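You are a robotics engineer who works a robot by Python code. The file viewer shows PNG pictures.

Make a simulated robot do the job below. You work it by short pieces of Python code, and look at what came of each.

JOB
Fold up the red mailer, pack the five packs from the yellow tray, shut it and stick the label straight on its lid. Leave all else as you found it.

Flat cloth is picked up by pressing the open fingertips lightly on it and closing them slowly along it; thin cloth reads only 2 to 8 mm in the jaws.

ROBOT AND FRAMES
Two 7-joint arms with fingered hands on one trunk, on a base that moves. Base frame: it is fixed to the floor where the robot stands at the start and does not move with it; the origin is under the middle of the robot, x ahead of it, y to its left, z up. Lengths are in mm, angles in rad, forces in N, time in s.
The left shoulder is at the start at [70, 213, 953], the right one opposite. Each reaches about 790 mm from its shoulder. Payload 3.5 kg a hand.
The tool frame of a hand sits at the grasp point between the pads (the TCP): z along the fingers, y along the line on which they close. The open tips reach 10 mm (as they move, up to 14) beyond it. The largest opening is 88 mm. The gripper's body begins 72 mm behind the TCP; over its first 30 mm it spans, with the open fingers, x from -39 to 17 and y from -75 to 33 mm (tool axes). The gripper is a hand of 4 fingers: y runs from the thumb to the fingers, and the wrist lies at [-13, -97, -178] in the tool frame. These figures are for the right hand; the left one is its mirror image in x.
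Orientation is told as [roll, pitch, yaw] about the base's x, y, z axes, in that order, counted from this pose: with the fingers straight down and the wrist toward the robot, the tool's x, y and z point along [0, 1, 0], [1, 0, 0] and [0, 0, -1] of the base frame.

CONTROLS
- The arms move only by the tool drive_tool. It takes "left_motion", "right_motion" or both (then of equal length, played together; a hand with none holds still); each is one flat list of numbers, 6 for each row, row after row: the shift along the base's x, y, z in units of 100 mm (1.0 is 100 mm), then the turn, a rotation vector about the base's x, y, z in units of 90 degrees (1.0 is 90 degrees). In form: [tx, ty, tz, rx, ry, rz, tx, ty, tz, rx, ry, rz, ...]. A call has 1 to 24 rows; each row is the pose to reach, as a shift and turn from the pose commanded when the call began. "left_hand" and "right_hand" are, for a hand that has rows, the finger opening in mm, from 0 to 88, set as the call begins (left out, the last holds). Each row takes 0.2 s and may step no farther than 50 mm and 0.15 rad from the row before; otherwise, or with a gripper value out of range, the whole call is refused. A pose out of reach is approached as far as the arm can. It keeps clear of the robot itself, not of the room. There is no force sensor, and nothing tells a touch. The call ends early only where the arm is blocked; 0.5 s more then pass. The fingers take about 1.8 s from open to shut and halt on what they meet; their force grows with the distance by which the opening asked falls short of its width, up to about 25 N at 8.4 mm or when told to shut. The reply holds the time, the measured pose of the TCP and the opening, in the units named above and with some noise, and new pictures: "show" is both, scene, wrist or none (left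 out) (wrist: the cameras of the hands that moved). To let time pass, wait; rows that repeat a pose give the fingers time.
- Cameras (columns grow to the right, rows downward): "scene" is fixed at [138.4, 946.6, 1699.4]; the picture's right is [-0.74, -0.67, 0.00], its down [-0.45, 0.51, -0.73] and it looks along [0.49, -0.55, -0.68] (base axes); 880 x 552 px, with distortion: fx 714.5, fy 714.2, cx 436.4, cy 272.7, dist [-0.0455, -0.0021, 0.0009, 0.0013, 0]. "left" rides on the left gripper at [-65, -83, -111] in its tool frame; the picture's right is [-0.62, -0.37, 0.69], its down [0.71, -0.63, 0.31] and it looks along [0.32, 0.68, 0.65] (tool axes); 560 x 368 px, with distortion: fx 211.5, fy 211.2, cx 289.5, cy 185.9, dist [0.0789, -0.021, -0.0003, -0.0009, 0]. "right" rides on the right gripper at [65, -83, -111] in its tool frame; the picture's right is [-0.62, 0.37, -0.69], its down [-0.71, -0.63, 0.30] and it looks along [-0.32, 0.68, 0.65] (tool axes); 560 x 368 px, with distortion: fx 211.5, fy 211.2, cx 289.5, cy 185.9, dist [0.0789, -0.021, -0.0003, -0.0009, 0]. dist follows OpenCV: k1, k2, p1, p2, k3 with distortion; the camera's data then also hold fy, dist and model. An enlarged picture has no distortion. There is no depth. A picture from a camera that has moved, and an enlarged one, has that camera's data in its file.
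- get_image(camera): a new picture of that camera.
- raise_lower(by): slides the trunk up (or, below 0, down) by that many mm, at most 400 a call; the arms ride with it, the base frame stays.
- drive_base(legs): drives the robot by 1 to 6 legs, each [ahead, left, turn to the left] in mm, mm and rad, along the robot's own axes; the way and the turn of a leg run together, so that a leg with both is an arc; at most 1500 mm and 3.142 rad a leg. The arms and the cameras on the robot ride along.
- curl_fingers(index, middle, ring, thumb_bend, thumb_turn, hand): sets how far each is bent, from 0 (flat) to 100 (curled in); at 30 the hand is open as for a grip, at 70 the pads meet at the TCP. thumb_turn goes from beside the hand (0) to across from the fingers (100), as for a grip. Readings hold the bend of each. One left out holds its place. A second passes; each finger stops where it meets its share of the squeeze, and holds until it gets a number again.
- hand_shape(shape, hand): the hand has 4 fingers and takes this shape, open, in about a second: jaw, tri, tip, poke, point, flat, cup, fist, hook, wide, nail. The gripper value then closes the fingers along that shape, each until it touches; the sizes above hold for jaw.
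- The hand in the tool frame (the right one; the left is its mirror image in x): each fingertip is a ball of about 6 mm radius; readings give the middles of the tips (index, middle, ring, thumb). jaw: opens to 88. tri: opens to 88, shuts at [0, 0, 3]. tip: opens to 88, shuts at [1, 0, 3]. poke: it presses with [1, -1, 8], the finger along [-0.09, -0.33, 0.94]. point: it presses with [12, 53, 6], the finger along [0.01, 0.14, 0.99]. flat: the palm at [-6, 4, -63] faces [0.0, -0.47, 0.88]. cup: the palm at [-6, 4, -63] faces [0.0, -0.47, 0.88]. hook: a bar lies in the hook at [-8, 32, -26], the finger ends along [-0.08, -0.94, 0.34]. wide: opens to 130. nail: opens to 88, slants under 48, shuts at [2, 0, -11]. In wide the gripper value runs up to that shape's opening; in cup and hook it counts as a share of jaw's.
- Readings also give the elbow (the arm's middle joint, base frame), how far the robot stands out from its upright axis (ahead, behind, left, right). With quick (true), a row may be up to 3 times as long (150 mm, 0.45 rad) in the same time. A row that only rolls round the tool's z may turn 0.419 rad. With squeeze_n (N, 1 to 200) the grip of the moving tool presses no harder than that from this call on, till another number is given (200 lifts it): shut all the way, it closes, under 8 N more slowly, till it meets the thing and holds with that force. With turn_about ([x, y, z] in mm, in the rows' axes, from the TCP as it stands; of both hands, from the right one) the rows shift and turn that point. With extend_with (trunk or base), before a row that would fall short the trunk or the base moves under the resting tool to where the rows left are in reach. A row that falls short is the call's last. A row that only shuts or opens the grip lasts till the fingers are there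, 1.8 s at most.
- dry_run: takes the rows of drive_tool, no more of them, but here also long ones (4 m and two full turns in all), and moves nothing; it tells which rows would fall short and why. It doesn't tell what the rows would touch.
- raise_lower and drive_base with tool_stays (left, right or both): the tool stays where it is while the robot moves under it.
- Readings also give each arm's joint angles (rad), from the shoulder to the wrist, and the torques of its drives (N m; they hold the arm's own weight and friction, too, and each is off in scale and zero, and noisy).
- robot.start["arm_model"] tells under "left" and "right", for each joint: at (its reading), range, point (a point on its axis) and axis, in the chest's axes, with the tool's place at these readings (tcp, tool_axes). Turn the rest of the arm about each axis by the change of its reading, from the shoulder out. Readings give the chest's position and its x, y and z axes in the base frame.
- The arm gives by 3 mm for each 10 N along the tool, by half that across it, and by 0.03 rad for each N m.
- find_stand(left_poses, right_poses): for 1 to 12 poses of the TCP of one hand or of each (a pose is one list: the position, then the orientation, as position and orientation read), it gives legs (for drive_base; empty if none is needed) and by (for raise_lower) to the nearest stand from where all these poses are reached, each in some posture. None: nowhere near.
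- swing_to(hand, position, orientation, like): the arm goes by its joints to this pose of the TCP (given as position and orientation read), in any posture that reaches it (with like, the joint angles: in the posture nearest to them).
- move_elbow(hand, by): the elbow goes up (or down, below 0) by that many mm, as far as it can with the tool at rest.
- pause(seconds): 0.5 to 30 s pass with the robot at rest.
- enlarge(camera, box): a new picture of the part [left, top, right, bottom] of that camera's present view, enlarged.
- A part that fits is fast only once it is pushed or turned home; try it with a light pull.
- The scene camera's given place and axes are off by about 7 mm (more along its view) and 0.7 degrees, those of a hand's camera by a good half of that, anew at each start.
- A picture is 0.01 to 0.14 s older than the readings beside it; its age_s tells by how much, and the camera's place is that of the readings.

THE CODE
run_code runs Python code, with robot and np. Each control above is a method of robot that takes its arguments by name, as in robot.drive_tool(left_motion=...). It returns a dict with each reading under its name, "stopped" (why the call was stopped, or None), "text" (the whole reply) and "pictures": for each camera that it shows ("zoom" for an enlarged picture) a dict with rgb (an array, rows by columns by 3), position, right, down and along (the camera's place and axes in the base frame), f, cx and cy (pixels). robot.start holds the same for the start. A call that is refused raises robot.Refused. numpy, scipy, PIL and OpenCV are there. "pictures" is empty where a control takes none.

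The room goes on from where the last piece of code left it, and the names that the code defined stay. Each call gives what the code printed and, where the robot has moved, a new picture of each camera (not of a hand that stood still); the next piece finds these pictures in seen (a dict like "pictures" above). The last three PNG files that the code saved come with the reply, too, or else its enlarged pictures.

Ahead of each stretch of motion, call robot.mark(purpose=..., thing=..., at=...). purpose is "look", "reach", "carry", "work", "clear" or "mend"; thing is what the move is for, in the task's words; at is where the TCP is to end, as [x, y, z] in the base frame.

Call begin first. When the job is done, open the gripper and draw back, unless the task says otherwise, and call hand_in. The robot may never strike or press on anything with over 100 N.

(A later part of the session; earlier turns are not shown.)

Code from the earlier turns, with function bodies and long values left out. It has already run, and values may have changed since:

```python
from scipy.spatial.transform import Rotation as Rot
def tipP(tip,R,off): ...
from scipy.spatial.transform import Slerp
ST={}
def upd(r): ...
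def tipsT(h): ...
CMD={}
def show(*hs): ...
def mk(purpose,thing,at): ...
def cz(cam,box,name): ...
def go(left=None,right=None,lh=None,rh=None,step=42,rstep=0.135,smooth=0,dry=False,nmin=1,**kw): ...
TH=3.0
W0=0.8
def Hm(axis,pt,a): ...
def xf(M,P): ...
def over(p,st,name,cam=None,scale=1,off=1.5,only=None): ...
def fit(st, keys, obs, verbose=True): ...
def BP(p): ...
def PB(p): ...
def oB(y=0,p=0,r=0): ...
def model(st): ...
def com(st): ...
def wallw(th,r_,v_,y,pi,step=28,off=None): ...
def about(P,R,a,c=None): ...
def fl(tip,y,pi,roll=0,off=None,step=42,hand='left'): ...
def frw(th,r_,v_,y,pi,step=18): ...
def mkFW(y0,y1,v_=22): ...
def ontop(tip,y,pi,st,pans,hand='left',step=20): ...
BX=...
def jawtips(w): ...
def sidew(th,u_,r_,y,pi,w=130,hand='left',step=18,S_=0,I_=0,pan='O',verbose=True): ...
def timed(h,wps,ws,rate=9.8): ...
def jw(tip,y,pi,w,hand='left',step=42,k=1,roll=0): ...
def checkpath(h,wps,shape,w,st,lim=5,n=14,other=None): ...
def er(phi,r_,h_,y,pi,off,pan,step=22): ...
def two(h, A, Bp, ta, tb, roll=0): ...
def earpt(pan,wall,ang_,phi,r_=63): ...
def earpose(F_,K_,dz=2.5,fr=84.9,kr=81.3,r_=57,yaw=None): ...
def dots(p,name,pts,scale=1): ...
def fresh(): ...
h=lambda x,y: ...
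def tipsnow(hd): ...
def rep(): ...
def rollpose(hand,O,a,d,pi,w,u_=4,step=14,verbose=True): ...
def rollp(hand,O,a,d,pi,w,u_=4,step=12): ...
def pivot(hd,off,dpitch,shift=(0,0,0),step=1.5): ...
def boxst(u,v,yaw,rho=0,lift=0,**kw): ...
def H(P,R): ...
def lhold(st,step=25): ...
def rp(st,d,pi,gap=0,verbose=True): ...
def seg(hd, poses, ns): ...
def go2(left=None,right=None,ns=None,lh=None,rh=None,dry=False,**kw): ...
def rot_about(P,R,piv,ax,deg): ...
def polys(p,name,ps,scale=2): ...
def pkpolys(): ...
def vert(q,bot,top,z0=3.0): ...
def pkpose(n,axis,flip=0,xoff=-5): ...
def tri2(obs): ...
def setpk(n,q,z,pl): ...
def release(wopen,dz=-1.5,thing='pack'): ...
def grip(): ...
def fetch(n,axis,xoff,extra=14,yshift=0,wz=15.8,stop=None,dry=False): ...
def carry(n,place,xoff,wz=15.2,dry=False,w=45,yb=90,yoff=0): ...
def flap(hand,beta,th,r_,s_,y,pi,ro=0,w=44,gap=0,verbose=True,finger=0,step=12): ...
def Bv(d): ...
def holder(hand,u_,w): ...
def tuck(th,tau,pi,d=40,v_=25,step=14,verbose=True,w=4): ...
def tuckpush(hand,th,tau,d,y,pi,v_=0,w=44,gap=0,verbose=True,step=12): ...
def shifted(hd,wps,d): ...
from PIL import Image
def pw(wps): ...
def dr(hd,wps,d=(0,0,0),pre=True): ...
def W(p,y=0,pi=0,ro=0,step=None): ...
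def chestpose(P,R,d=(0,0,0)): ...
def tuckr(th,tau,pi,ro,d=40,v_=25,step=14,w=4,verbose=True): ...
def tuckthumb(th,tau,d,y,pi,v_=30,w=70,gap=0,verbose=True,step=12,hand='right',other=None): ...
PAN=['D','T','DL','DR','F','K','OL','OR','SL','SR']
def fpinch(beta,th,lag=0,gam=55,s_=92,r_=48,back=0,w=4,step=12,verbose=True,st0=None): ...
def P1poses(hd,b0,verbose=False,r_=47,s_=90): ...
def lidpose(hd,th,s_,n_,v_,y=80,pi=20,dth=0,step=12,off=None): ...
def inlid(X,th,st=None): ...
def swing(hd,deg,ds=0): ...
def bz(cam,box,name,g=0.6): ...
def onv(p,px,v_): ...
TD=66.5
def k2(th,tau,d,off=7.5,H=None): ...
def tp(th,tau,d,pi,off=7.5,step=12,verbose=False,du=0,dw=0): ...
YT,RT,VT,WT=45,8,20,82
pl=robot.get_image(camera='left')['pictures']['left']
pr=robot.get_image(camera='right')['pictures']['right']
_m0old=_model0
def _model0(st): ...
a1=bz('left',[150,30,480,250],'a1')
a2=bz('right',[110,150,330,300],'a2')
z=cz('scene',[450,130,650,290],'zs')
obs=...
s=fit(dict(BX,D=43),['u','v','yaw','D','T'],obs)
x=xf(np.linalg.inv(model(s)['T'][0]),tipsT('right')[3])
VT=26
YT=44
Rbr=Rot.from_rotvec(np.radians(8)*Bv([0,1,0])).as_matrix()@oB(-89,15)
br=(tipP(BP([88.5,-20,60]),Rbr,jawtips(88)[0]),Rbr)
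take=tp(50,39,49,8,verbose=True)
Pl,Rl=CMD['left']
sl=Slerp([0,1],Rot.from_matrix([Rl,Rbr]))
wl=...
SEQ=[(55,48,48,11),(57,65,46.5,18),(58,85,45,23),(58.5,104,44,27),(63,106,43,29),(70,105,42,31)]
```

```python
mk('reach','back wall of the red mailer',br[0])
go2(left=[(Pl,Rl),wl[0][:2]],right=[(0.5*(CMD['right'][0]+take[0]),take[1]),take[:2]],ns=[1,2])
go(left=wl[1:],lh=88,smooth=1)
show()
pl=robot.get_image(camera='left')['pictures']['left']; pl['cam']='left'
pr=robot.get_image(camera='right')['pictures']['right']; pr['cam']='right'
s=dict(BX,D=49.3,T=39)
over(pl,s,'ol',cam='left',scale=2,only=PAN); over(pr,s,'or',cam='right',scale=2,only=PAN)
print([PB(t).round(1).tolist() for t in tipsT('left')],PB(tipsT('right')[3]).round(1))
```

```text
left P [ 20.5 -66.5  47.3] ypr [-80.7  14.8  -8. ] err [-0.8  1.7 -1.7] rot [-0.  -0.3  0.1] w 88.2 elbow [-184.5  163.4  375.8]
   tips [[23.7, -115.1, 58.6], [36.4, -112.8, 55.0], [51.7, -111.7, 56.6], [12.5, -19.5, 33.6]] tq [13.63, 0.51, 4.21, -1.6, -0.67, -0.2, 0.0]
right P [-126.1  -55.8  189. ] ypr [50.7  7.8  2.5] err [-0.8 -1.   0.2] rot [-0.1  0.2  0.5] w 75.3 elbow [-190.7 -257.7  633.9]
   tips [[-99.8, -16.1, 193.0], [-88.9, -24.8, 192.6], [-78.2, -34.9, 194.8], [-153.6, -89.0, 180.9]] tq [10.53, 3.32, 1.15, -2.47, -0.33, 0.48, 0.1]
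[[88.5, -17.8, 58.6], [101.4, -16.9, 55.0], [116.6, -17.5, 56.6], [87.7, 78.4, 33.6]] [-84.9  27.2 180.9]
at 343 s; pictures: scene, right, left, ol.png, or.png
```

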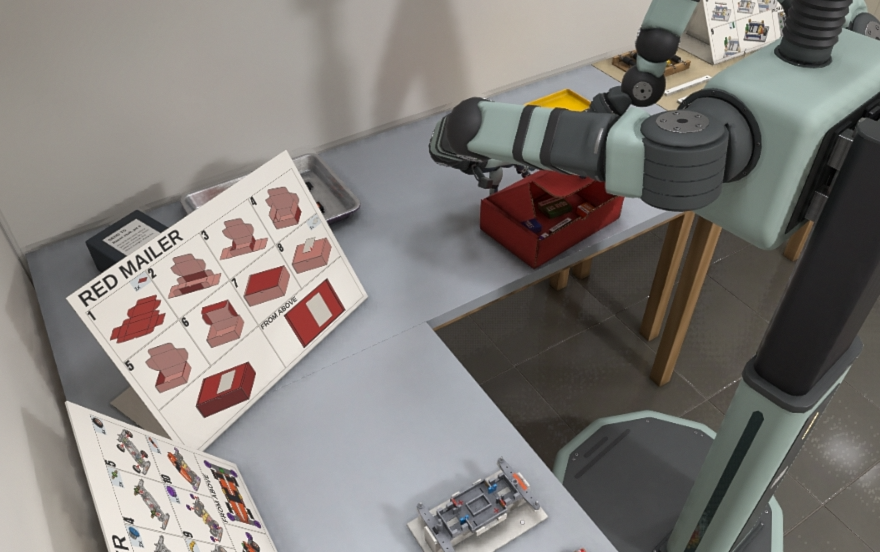

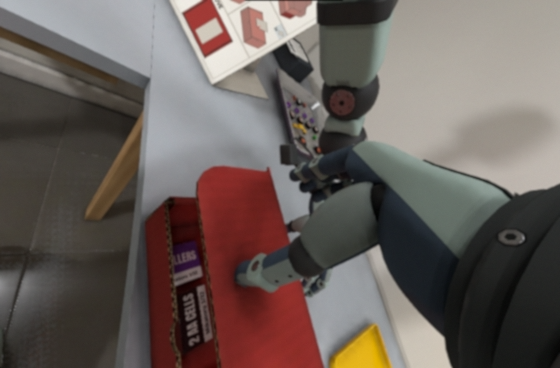

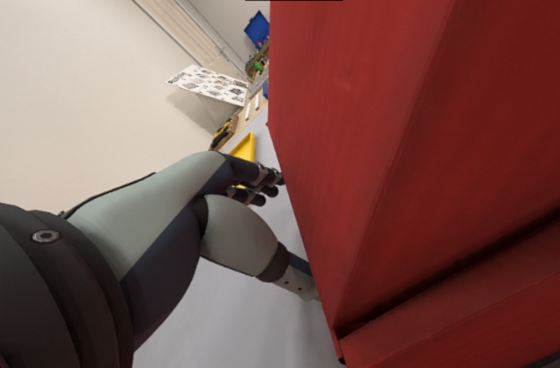

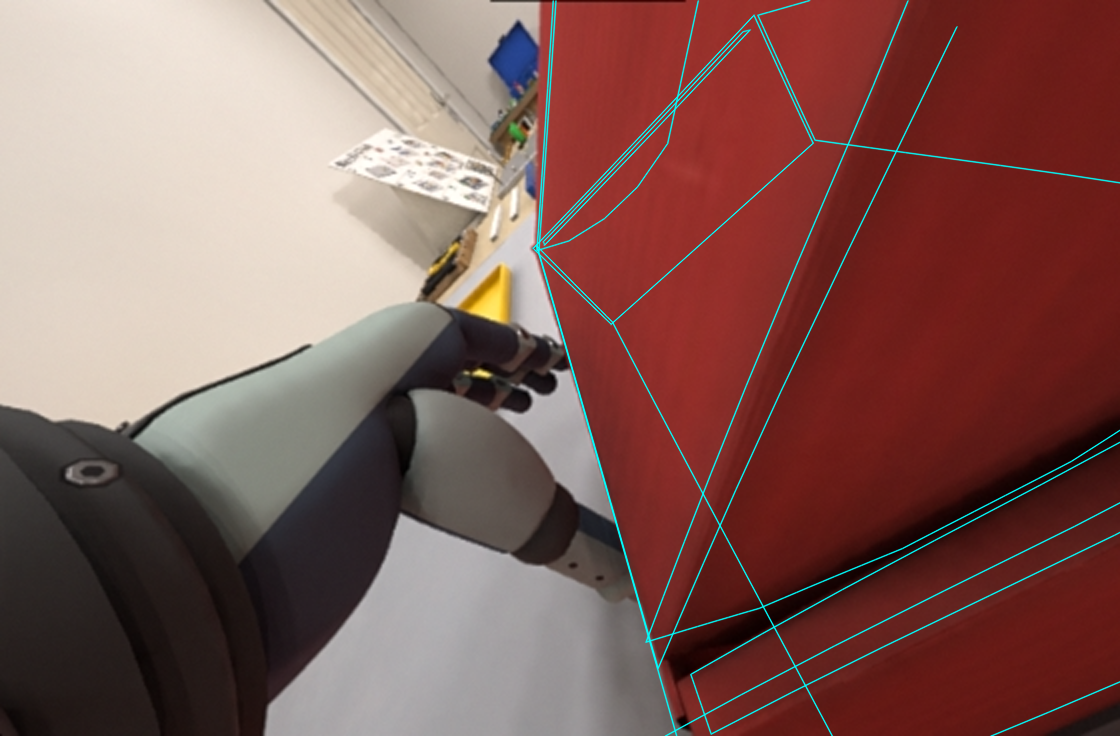

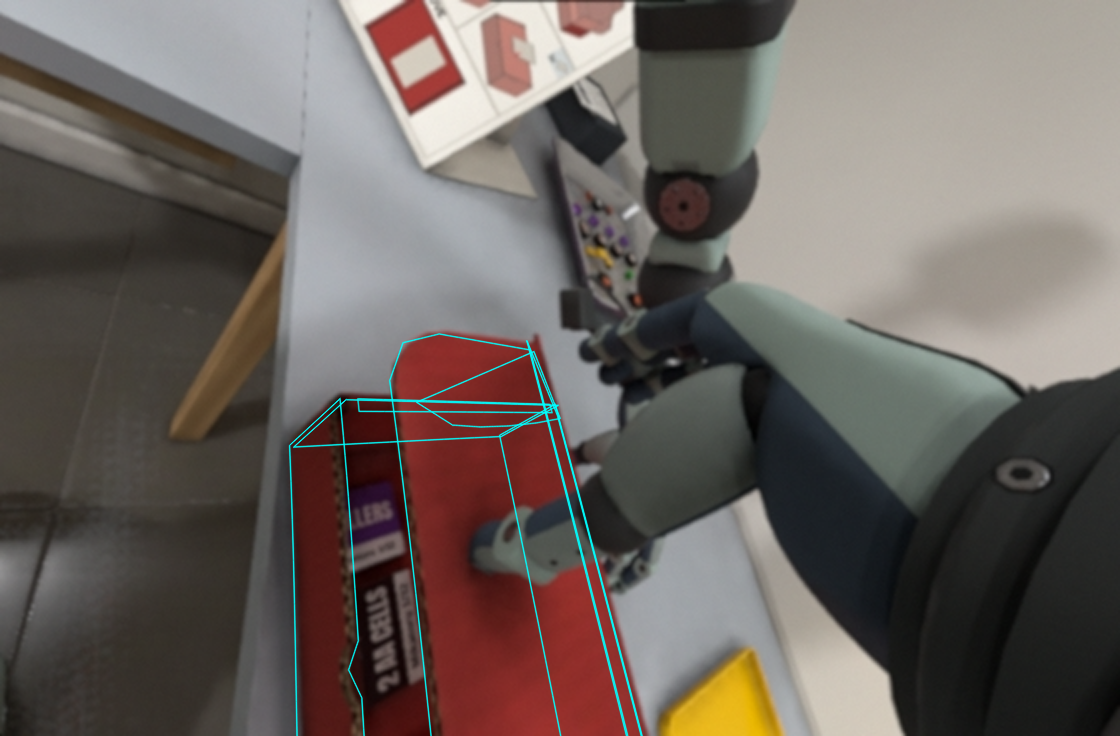

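```python
P2=[tp(*a) for a in SEQ]
mk('work','tuck flap of the red mailer',P2[-1][0])
go2(right=P2[:3],ns=[2,2,2])
show()
def p2look():
    global pl,pr,z
    print('brace',[PB(t).round(1).tolist() for t in tipsT('left')[[0,3]]],'thumb',PB(tipsT('right')[3]).round(1),'cmd',PB(CMD['right'][0]+CMD['right'][1]@jawtips(WT)[3]).round(1),ST['right_fingertips'])
    pl=robot.get_image(camera='left')['pictures']['left']; pl['cam']='left'
    pr=robot.get_image(camera='right')['pictures']['right']; pr['cam']='right'
    z=cz('scene',[460,130,650,280],'zs')
p2look()
s=dict(BX,D=57.3,T=85)
over(pr,s,'or',cam='right',scale=2,only=PAN); over(z,s,'zs',cam='scene',only=PAN)
```

```text
left P [ 21.1 -66.7  47.6] ypr [-80.7  14.8  -8. ] err [-0.2  1.5 -1.4] rot [-0.  -0.3  0.1] w 87.1 elbow [-184.5  163.4  375.8]
   tips [[24.2, -115.2, 58.9], [37.0, -112.9, 55.3], [52.2, -111.9, 56.9], [14.1, -19.5, 33.5]] tq [12.95, -0.3, 4.04, -1.49, -0.53, -0.71, 0.08]
right P [-126.4  -59.9  145.6] ypr [50.  22.6  7.4] err [-2.4 -2.5  1.7] rot [-0.1  0.5 -0. ] w 75.3 elbow [-100.8 -314.9  502.2]
   tips [[-101.6, -22.5, 161.9], [-90.5, -30.8, 160.5], [-79.8, -41.1, 161.2], [-155.2, -89.3, 126.4]] tq [12.74, 0.85, 1.45, -1.37, -0.81, 0.55, -0.08]
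brace [[89.0, -18.0, 58.9], [89.3, 78.2, 33.5]] thumb [-86.5  27.1 126.4] cmd [-82.9  26.  124.1] [[4.7, 47.5, 2.7], [-9.2, 47.6, 2.5], [-23.8, 46.9, -0.5], [2.9, -45.2, 2.4]]
at 345 s; pictures: scene, right, or.png, zs.png
```

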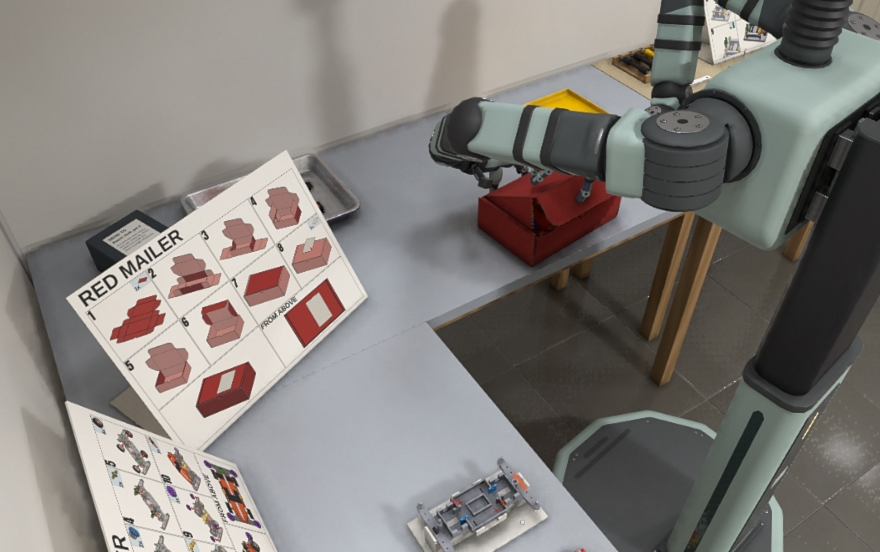

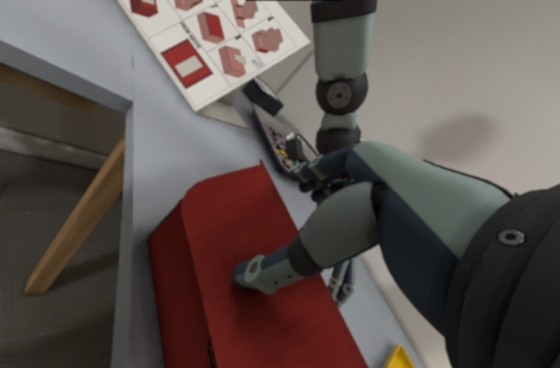

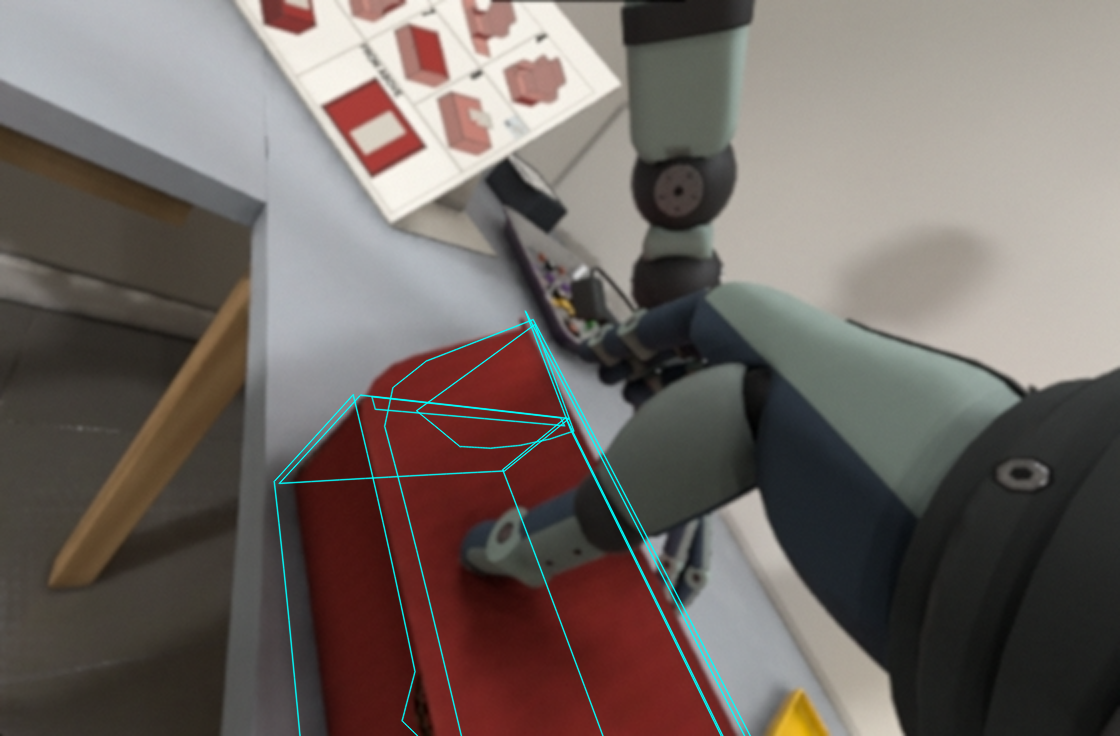

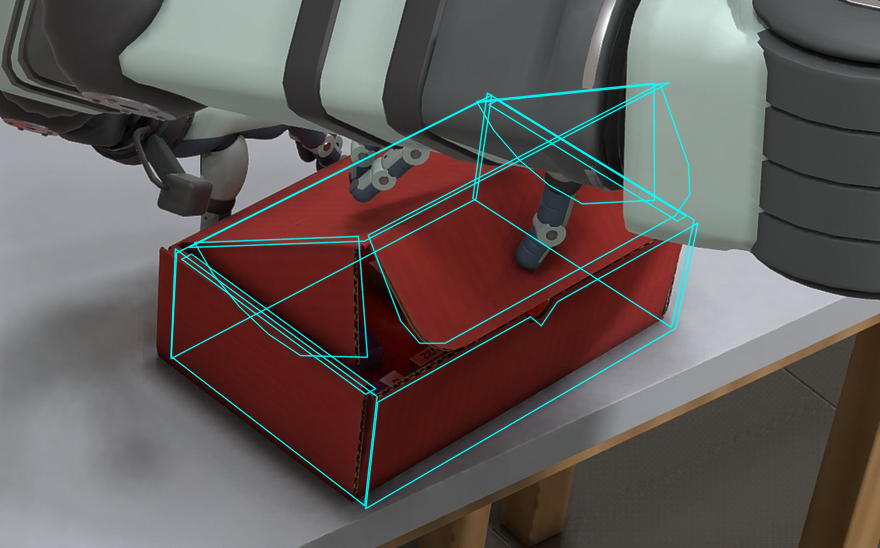

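```python
z=cz('scene',[470,160,630,275],'zs'); Image.fromarray((255*(z['rgb']/255.)**0.6).astype(np.uint8)).resize((1320,822),Image.BICUBIC).save('zs.png'); print(z['rgb'].shape)
a2=bz('right',[120,140,330,290],'a2')
```

```text
(548, 880, 3)
at 349 s; pictures: zs.png, a2.png
```

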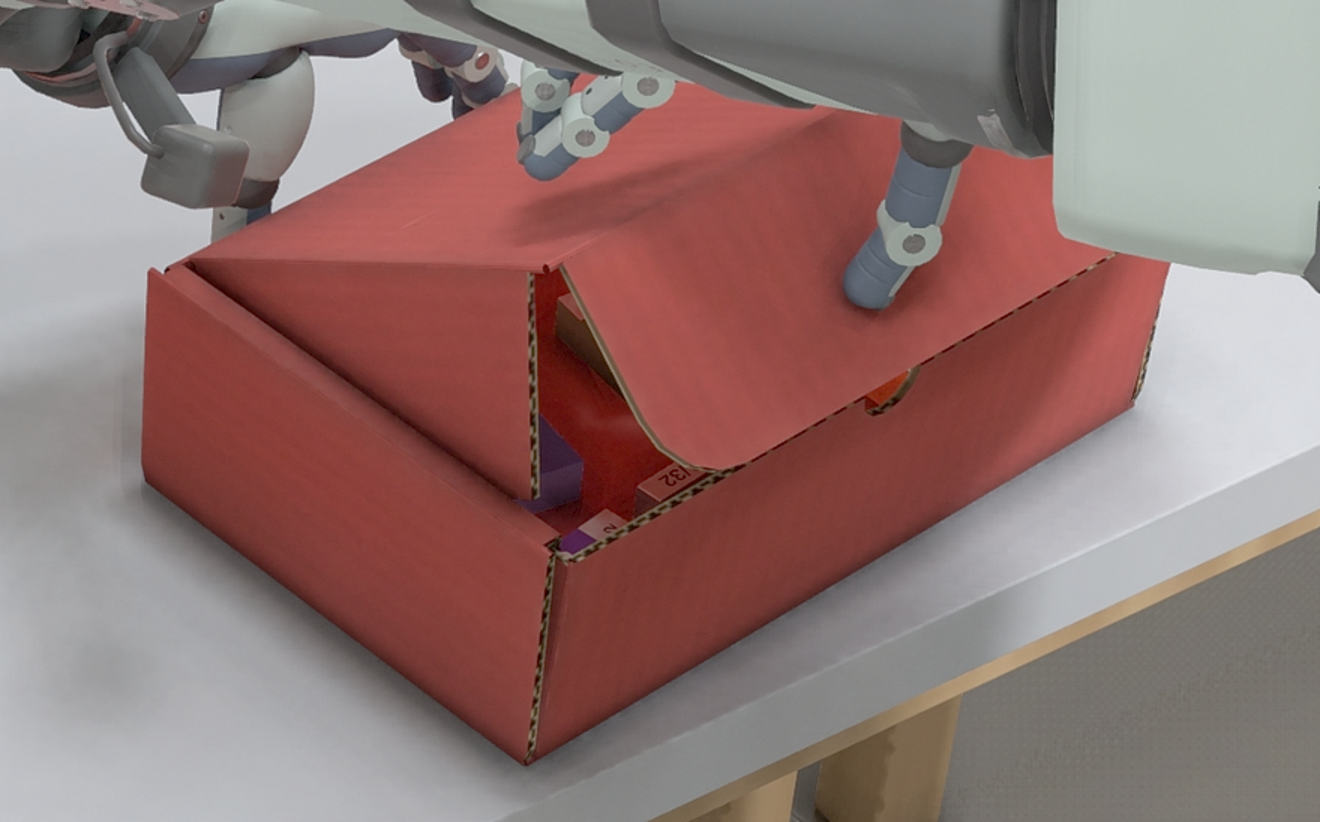

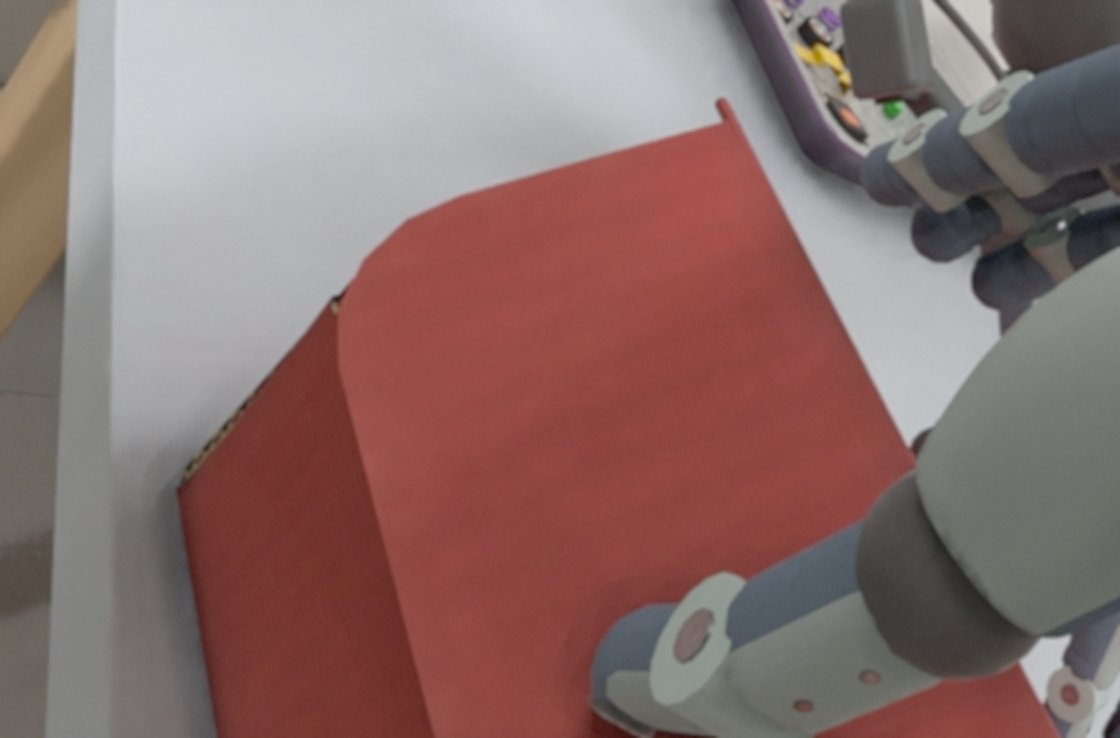

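```python
g=lambda x,y:((x+0.5)/1.5-0.5,(y+0.5)/1.5-0.5)
obs=[(z,'base',(-82,120,-1.5),g(527,765)),(z,'base',(79.5,120.5,-1.5),g(144,478)),(z,'K',(152,120,-1.5),g(149,269)),(z,'base',(-82,-120,-1.5),g(1134,405)),(z,'F',(-154,117,0),g(566,557)),(z,'D',(301.3,109.5,0),g(546,269)),(z,'T',(367.8,84.5,-1.5),g(722,468)),(z,'T',(347,105,-1.5),g(643,420)),(z,'DL',(270.5,173,0),g(535,499)),
(a2,'D',(301.3,109.5,0),h(722,102)),(a2,'T',(367.8,84.5,-1.5),h(339,350)),(a2,'T',(347,105,-1.5),h(455,198)),(a2,'base',(-82,119,-1),h(179,488))]
s=fit(dict(BX,D=60,T=72),['u','v','yaw','D','T'],obs)
r=upd(robot.dry_run(right_motion=[0.]*6))
x=xf(np.linalg.inv(model(s)['T'][0]),tipsT('right')[3]); print('thumb on tuck d,v,n',x[0]-301.3,x[1],x[2]-W0-TH/2)
over(z,s,'zs',cam='scene',only=PAN)
print(k2(s['D']+.7,s['T'],TD,1.5))
```

```text
{'u': -56.4, 'v': -105.4, 'yaw': 7.1, 'F': 87.5, 'K': 90.7, 'D': 61.1, 'DL': 90, 'roll': 0, 'KL': 90, 'T': 70.3, 'tilt': 0, 'FL': 90, 'OL': 90, 'SL': 90, 'IL': 90, 'FR': 90, 'KR': 90, 'OR': 90, 'SR': 90, 'IR': 90, 'DR': 90, 'w': 0} 
res mm [[2.1, 2.1], [-2.4, -1.0], [-0.7, -1.7], [0.8, 2.0], [-0.5, -0.9], [-2.7, 0.4], [2.5, -1.2], [-1.8, 0.7], [-2.2, -0.9], [-0.5, 1.6], [0.7, 1.1], [0.2, 0.6], [-4.0, 1.8]]
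thumb on tuck d,v,n 44.519518638997454 28.223629039697855 -12.66736977102109
[-105.1  103.5]
at 351 s; pictures: scene, left, zs.png
```

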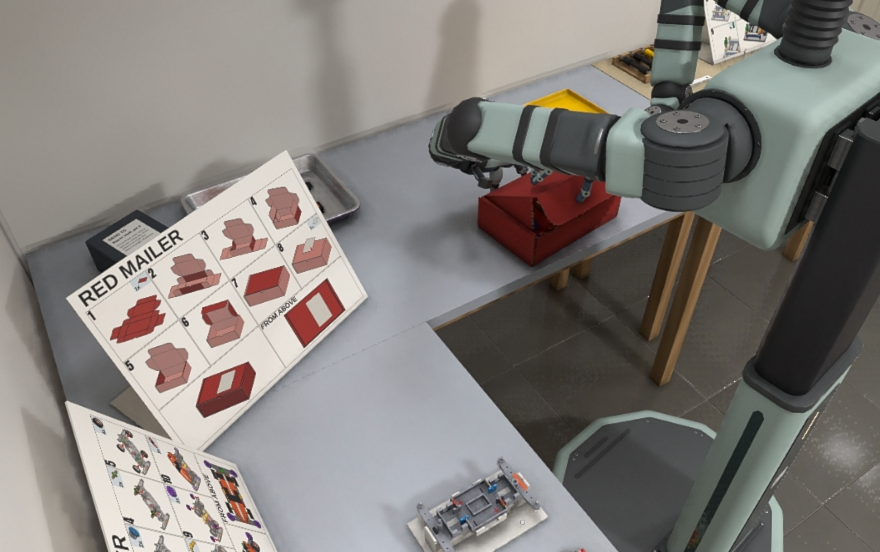

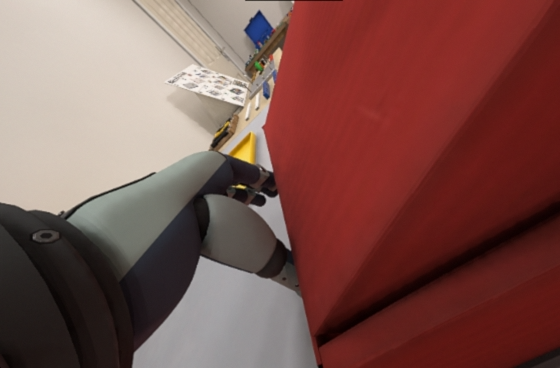

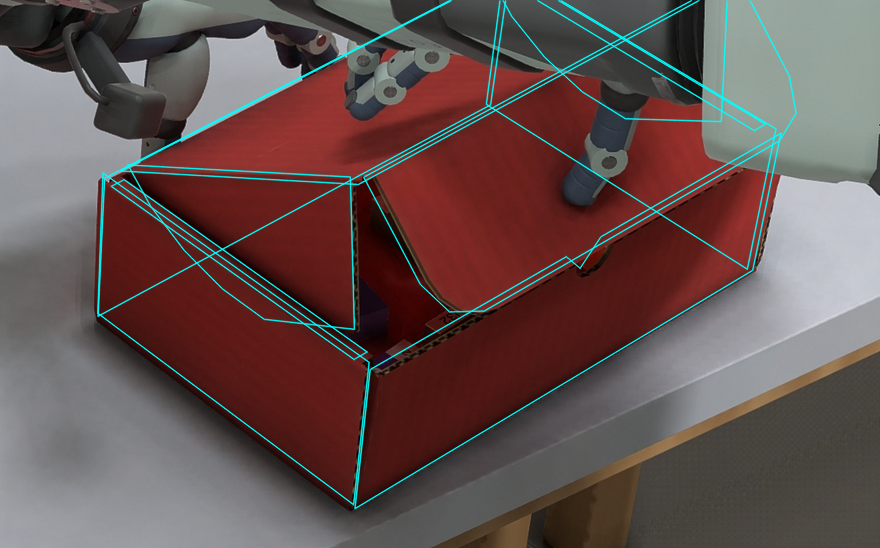

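```python
HNG=np.array([80.3,76.4])
A=[tp(60,85,40.5,25,du=5.5,dw=-2.3,verbose=True),tp(59.5,105,39.5,28,du=7.5,dw=-2.3,verbose=True)]
assert go2(right=A,ns=[2,2],dry=True)
go2(right=A,ns=[2,2])
show(); p2look()
z=cz('scene',[470,160,630,275],'zs'); Image.fromarray((255*(z['rgb']/255.)**0.6).astype(np.uint8)).resize((1320,822),Image.BICUBIC).save('zs.png')
a2=bz('right',[120,140,330,290],'a2')
```

```text
60 85 thumb [-78.4 122.2] edge [-88.4  97.4] TCP [-43.  55. 141.] wrist [-133.  -84.  258.] {'thumb/T': -6}
59.5 105 thumb [-66.1 116.1] edge [-67.6  88.5] TCP [-29.  54. 137.] wrist [-124.  -89.  246.] {'thumb/D': -1, 'thenar/D': -1, 'thumb/T': -7, 'thenar/T': -2}
4 rows: every row is in reach
left P [ 22.7 -66.2  48.9] ypr [-80.6  14.8  -8. ] err [ 1.4  2.  -0.1] rot [-0.  -0.3  0.1] w 84.9 elbow [-184.5  163.4  375.8]
   tips [[26.5, -112.2, 58.2], [38.5, -112.8, 57.8], [53.9, -111.4, 58.2], [16.6, -20.3, 34.3]] tq [12.64, -0.71, 3.92, -0.42, -0.42, -1.5, 0.13]
right P [-103.5  -58.2  138.3] ypr [50.1 27.7  8.3] err [-2.5 -2.   1. ] rot [-0.1  0.3  0. ] w 76.5 elbow [ -92.7 -331.   467.8]
   tips [[-79.8, -22.0, 158.6], [-68.7, -30.1, 157.1], [-57.9, -40.4, 157.5], [-130.4, -88.2, 115.4]] tq [13.5, 0.96, 1.6, -1.77, -1.03, 0.83, -0.17]
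brace [[91.6, -15.3, 58.2], [91.7, 77.2, 34.3]] thumb [-61.8  25.5 115.4] cmd [-58.6  26.  113.8] [[4.7, 47.5, 2.7], [-9.2, 47.6, 2.5], [-23.8, 46.9, -0.5], [1.1, -46.3, 1.7]]
at 353 s; pictures: scene, right, zs.png, a2.png
```

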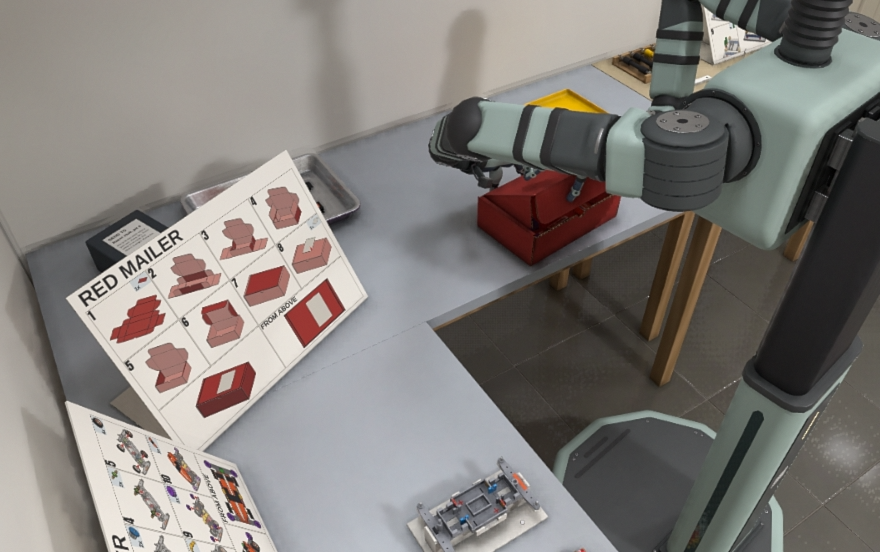

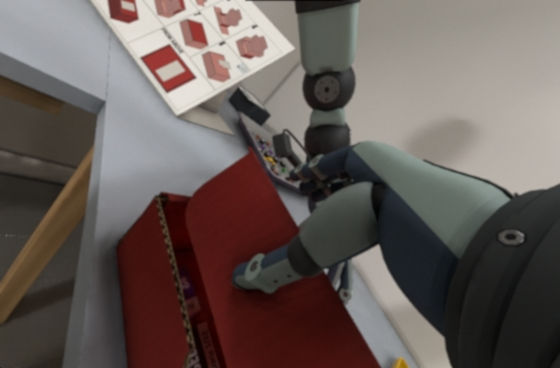

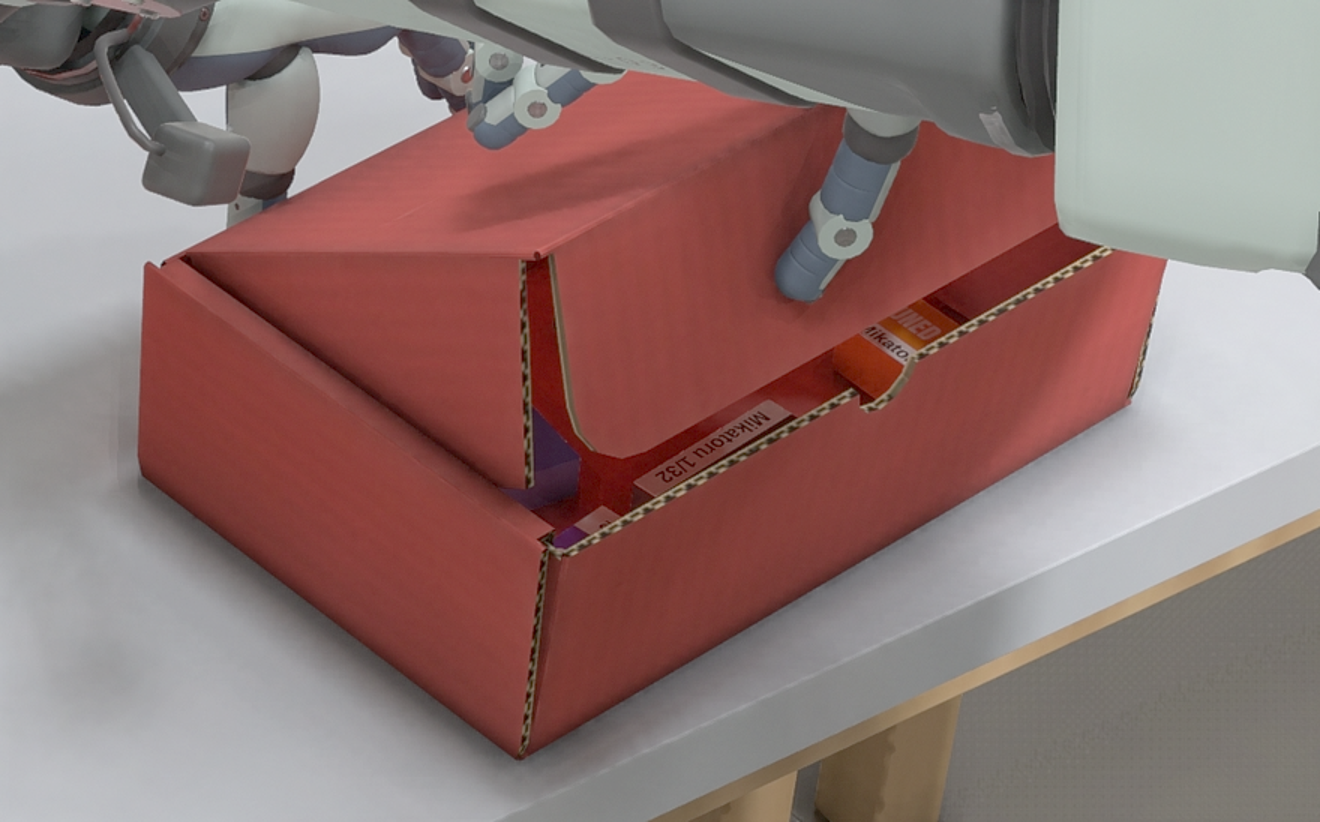

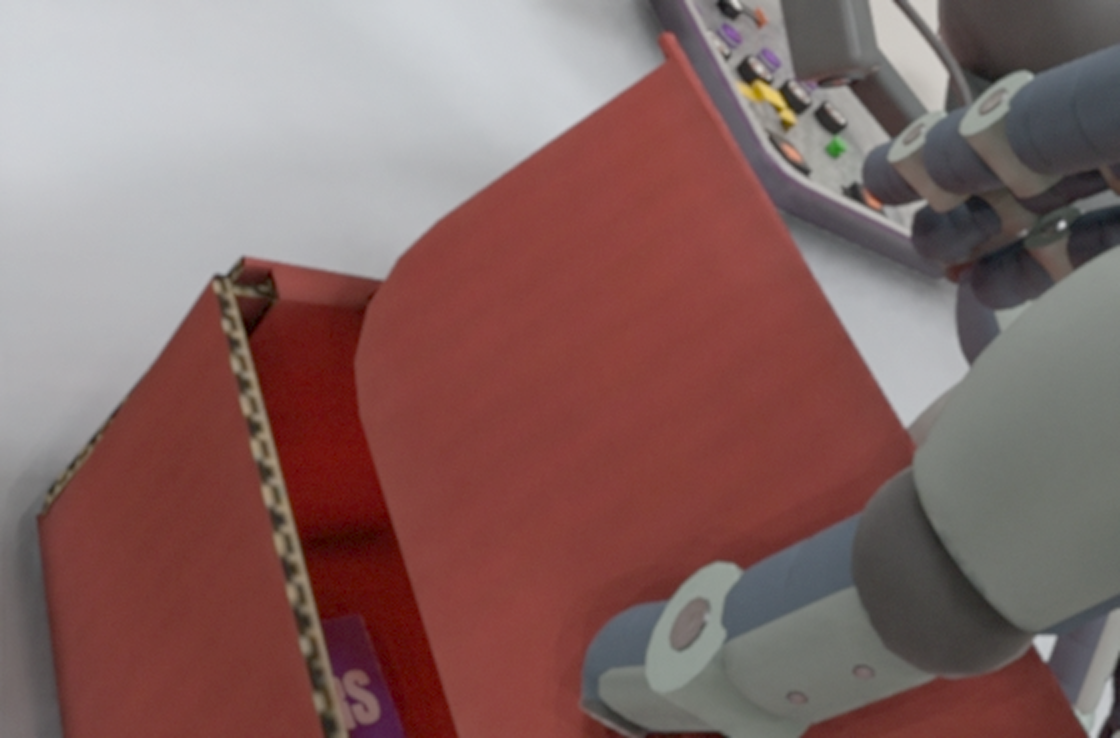

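```python
Hc=np.array([82.8,76.4]); c=PB(CMD['right'][0]+CMD['right'][1]@jawtips(WT)[3])[[0,2]]
def thumbrot(a,pi,dr_=0):
    d=c-Hc; rr=np.linalg.norm(d)+dr_; an=np.arctan2(d[1],-d[0])-np.radians(a); x=Hc+rr*np.array([-np.cos(an),np.sin(an)])
    R=oB(YT,pi,RT); print(x.round(1)); return (tipP(BP([x[0],VT,x[1]]),R,jawtips(WT)[3]),R)
A=[thumbrot(6,30,0.5),thumbrot(12,32,2)]
assert go2(right=A,ns=[2,2],dry=True)
go2(right=A,ns=[2,2])
show('right'); p2look()
z=cz('scene',[470,160,630,275],'zs'); Image.fromarray((255*(z['rgb']/255.)**0.6).astype(np.uint8)).resize((1320,822),Image.BICUBIC).save('zs.png')
print([PB(t).round(1).tolist() for t in tipsT('right')])
```

```text
[-62.3  98.9]
[-65.3  83.7]
4 rows: every row is in reach
right P [-110.6  -60.3  109.7] ypr [50.3 31.7  8.2] err [-1.8 -2.1 -0.2] rot [-0.1  0.3  0.2] w 75.3 elbow [ -95.  -346.9  404.4]
   tips [[-88.0, -25.2, 133.0], [-76.8, -33.2, 131.5], [-66.0, -43.5, 131.9], [-132.7, -88.7, 84.5]] tq [13.26, 0.58, 1.7, -0.88, -1.07, 0.47, -0.13]
brace [[91.5, -15.4, 58.2], [91.6, 77.1, 34.3]] thumb [-64.1  25.2  84.5] cmd [-65.3  26.   83.7] [[4.7, 47.5, 2.7], [-9.2, 47.6, 2.5], [-23.8, 46.9, -0.5], [-1.5, -43.8, 2.3]]
[[-12.9, 83.6, 133.0], [-2.5, 74.4, 131.5], [7.1, 63.0, 131.9], [-64.1, 25.2, 84.5]]
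at 355 s; pictures: scene, right, left, zs.png
```

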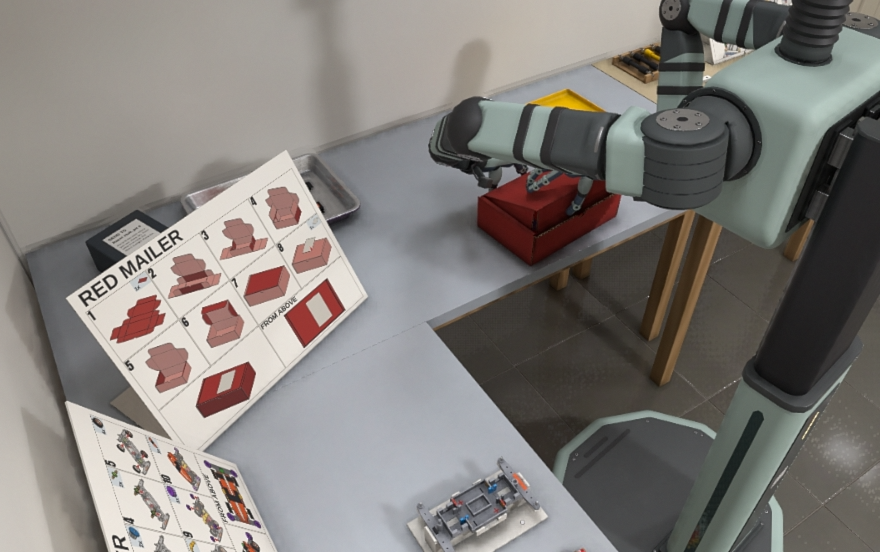

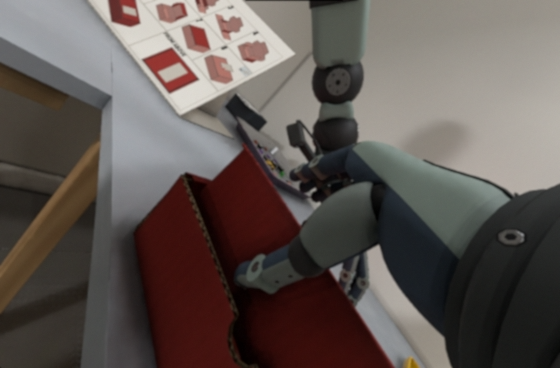

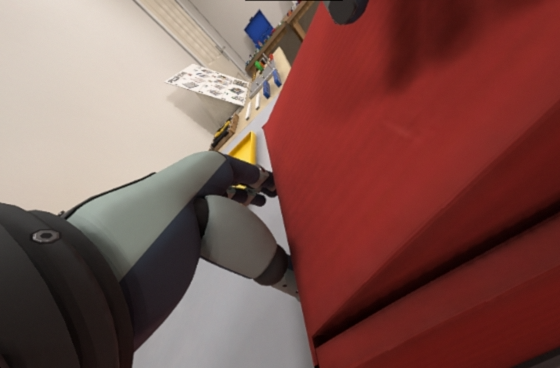

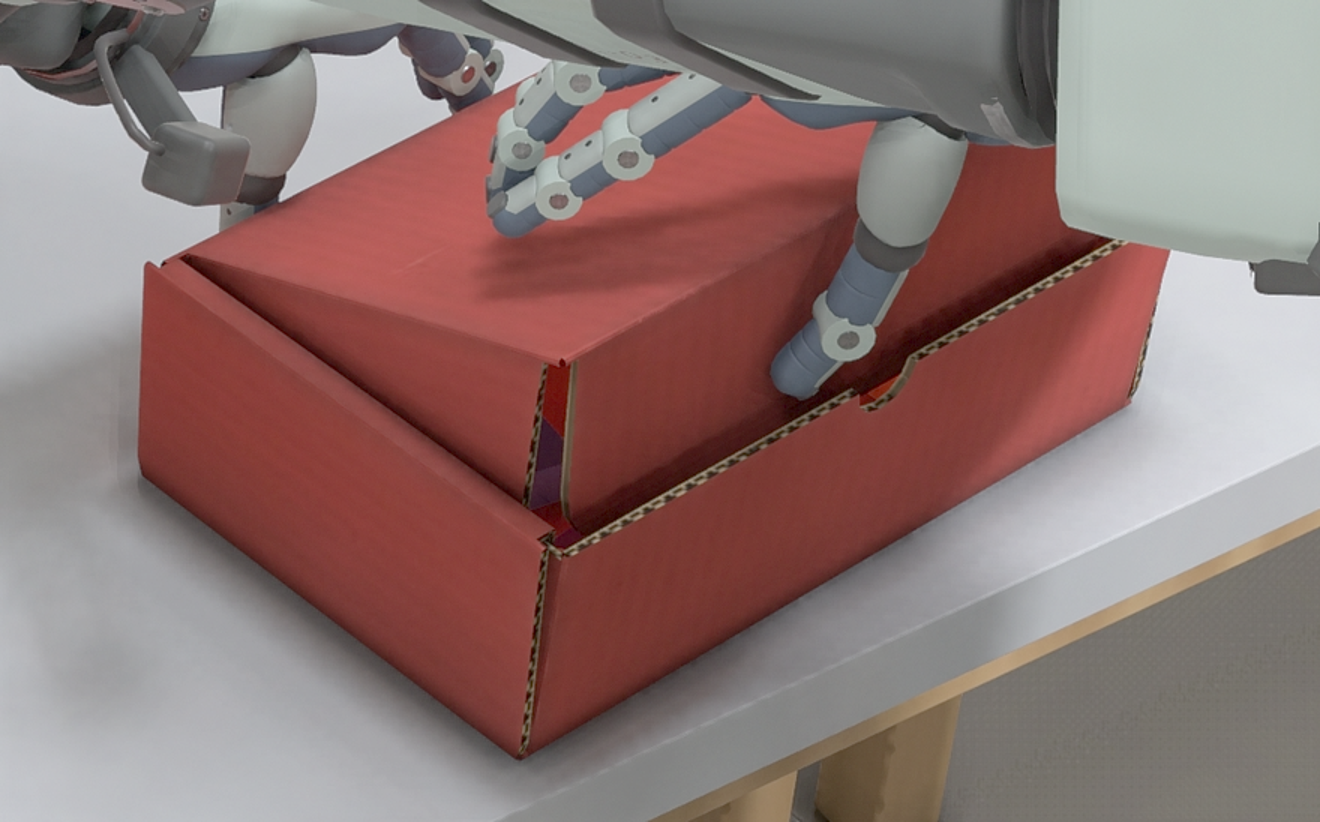

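```python
R1=oB(YT,14,4); P1_=tipP(BP([-74,VT,86]),R1,jawtips(WT)[3])
FTr=np.array(ST['right_fingertips'])
print([PB(P1_+R1@t).round(1).tolist() for t in FTr])
assert go2(right=[(P1_,R1)],ns=[3],dry=True)
mk('work','lid of the red mailer',P1_+[0,0,-28])
go2(right=[(P1_,R1)],ns=[3])
upd(robot.curl_fingers(thumb_bend=8,hand='right'))
show('right'); p2look(); print(ST['right_bend'])
print([PB(t).round(1).tolist() for t in tipsT('right')])
z=cz('scene',[470,160,630,275],'zs'); Image.fromarray((255*(z['rgb']/255.)**0.6).astype(np.uint8)).resize((1320,822),Image.BICUBIC).save('zs.png')
```

```text
[[-11.2, 93.3, 108.1], [-1.4, 83.5, 107.4], [8.1, 72.0, 109.1], [-70.6, 27.3, 86.0]]
3 rows: every row is in reach
right P [-113.5  -54.1  100.9] ypr [50.5 14.4  4.1] err [0.  0.3 2. ] rot [ 0.4 -0.2  0.3] w 97.4 elbow [-102.  -309.5  492.6]
   tips [[-87.0, -13.9, 111.4], [-76.5, -22.8, 108.9], [-66.1, -34.0, 111.4], [-150.7, -104.7, 90.4]] tq [12.54, -0.51, 2.25, -0.14, -0.3, 0.17, 0.13]
brace [[87.6, -17.5, 58.6], [90.4, 75.3, 33.5]] thumb [-83.8  11.3  90.4] cmd [-74.  26.  86.] [[5.0, 49.0, 2.1], [-8.9, 48.2, 3.5], [-23.8, 46.9, -0.5], [-3.1, -63.3, -5.7]]
[32.0, 32.0, 33.0, 0.0, 96.0]
[[-10.7, 94.7, 111.4], [-1.2, 84.7, 108.9], [8.0, 72.5, 111.4], [-83.8, 11.3, 90.4]]
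at 357 s; pictures: scene, right, zs.png
```

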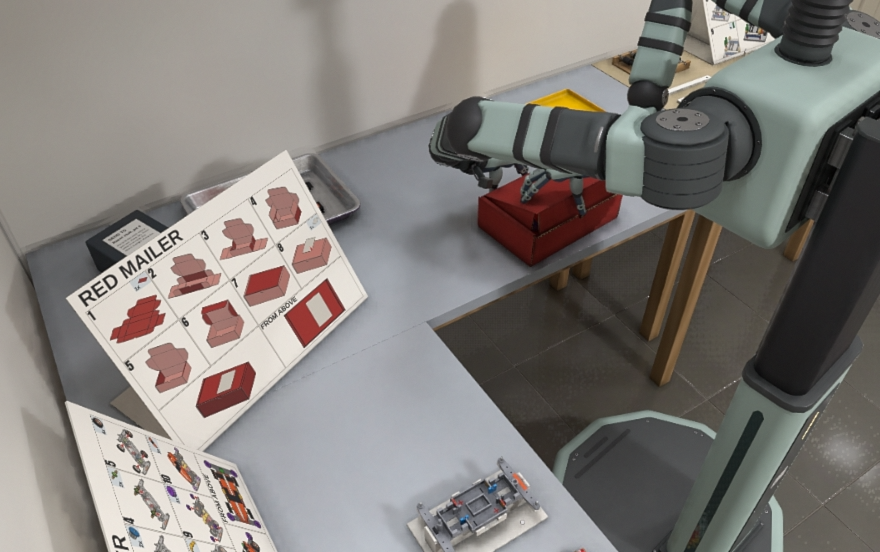

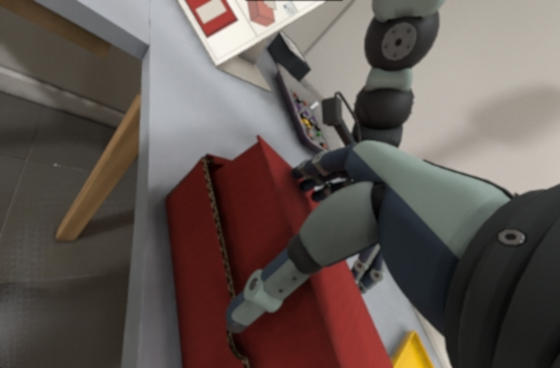

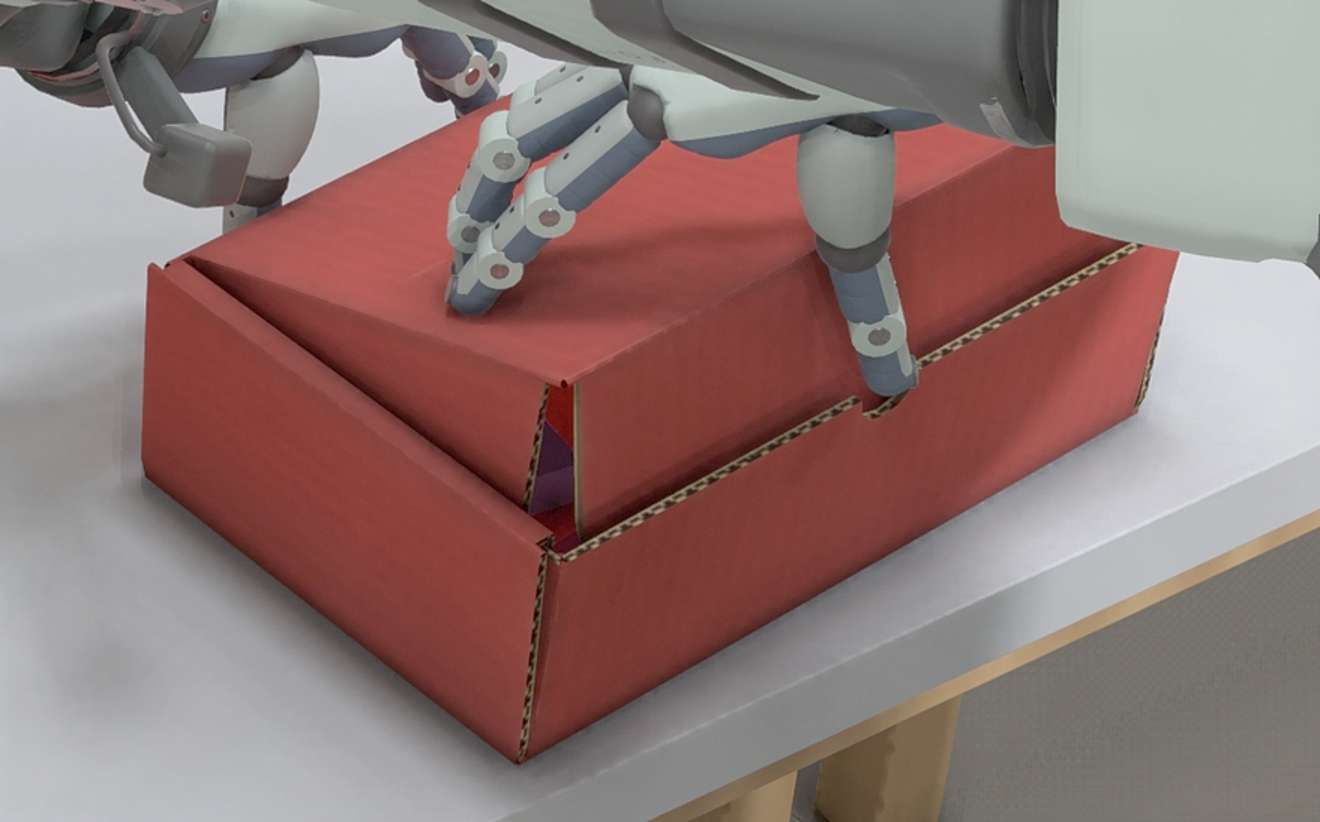

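```python
P0_,R0c=CMD['right']; om=FTr[1]; m0=PB(P0_+R0c@om); print(m0)
def press(dw,du,pi):
    R=oB(YT,pi,2); return (tipP(BP(m0+[du,0,dw]),R,om),R)
A=[press(-14,-5,10),press(-28,-7,7)]
assert go2(right=A,ns=[2,3],dry=True)
go2(right=A,ns=[2,3])
show('right'); p2look()
print([PB(t).round(1).tolist() for t in tipsT('right')])
z=cz('scene',[470,160,630,275],'zs'); Image.fromarray((255*(z['rgb']/255.)**0.6).astype(np.uint8)).resize((1320,822),Image.BICUBIC).save('zs.png')
```

```text
[ -1.4  83.5 107.4]
5 rows: every row is in reach
right P [-121.1  -59.    83.6] ypr [50.1  8.4  1.9] err [-0.1 -3.5  7.2] rot [ 1.  -1.  -0.1] w 96.9 elbow [-104.3 -291.4  495.1]
   tips [[-94.0, -19.4, 88.6], [-81.2, -25.4, 88.5], [-73.1, -38.7, 90.1], [-159.3, -109.8, 79.9]] tq [8.99, -1.08, 0.7, 0.14, 0.41, -0.82, 0.11]
brace [[88.3, -16.4, 58.2], [91.1, 76.5, 33.2]] thumb [-92.9   7.2  79.9] cmd [-82.4  24.7  69.1] [[4.5, 48.0, 2.2], [-9.1, 51.6, 2.3], [-23.8, 46.9, -0.5], [-3.1, -63.3, -5.7]]
[[-18.2, 89.9, 88.6], [-6.1, 82.7, 88.5], [0.5, 68.6, 90.1], [-92.9, 7.2, 79.9]]
at 358 s; pictures: scene, right, zs.png
```

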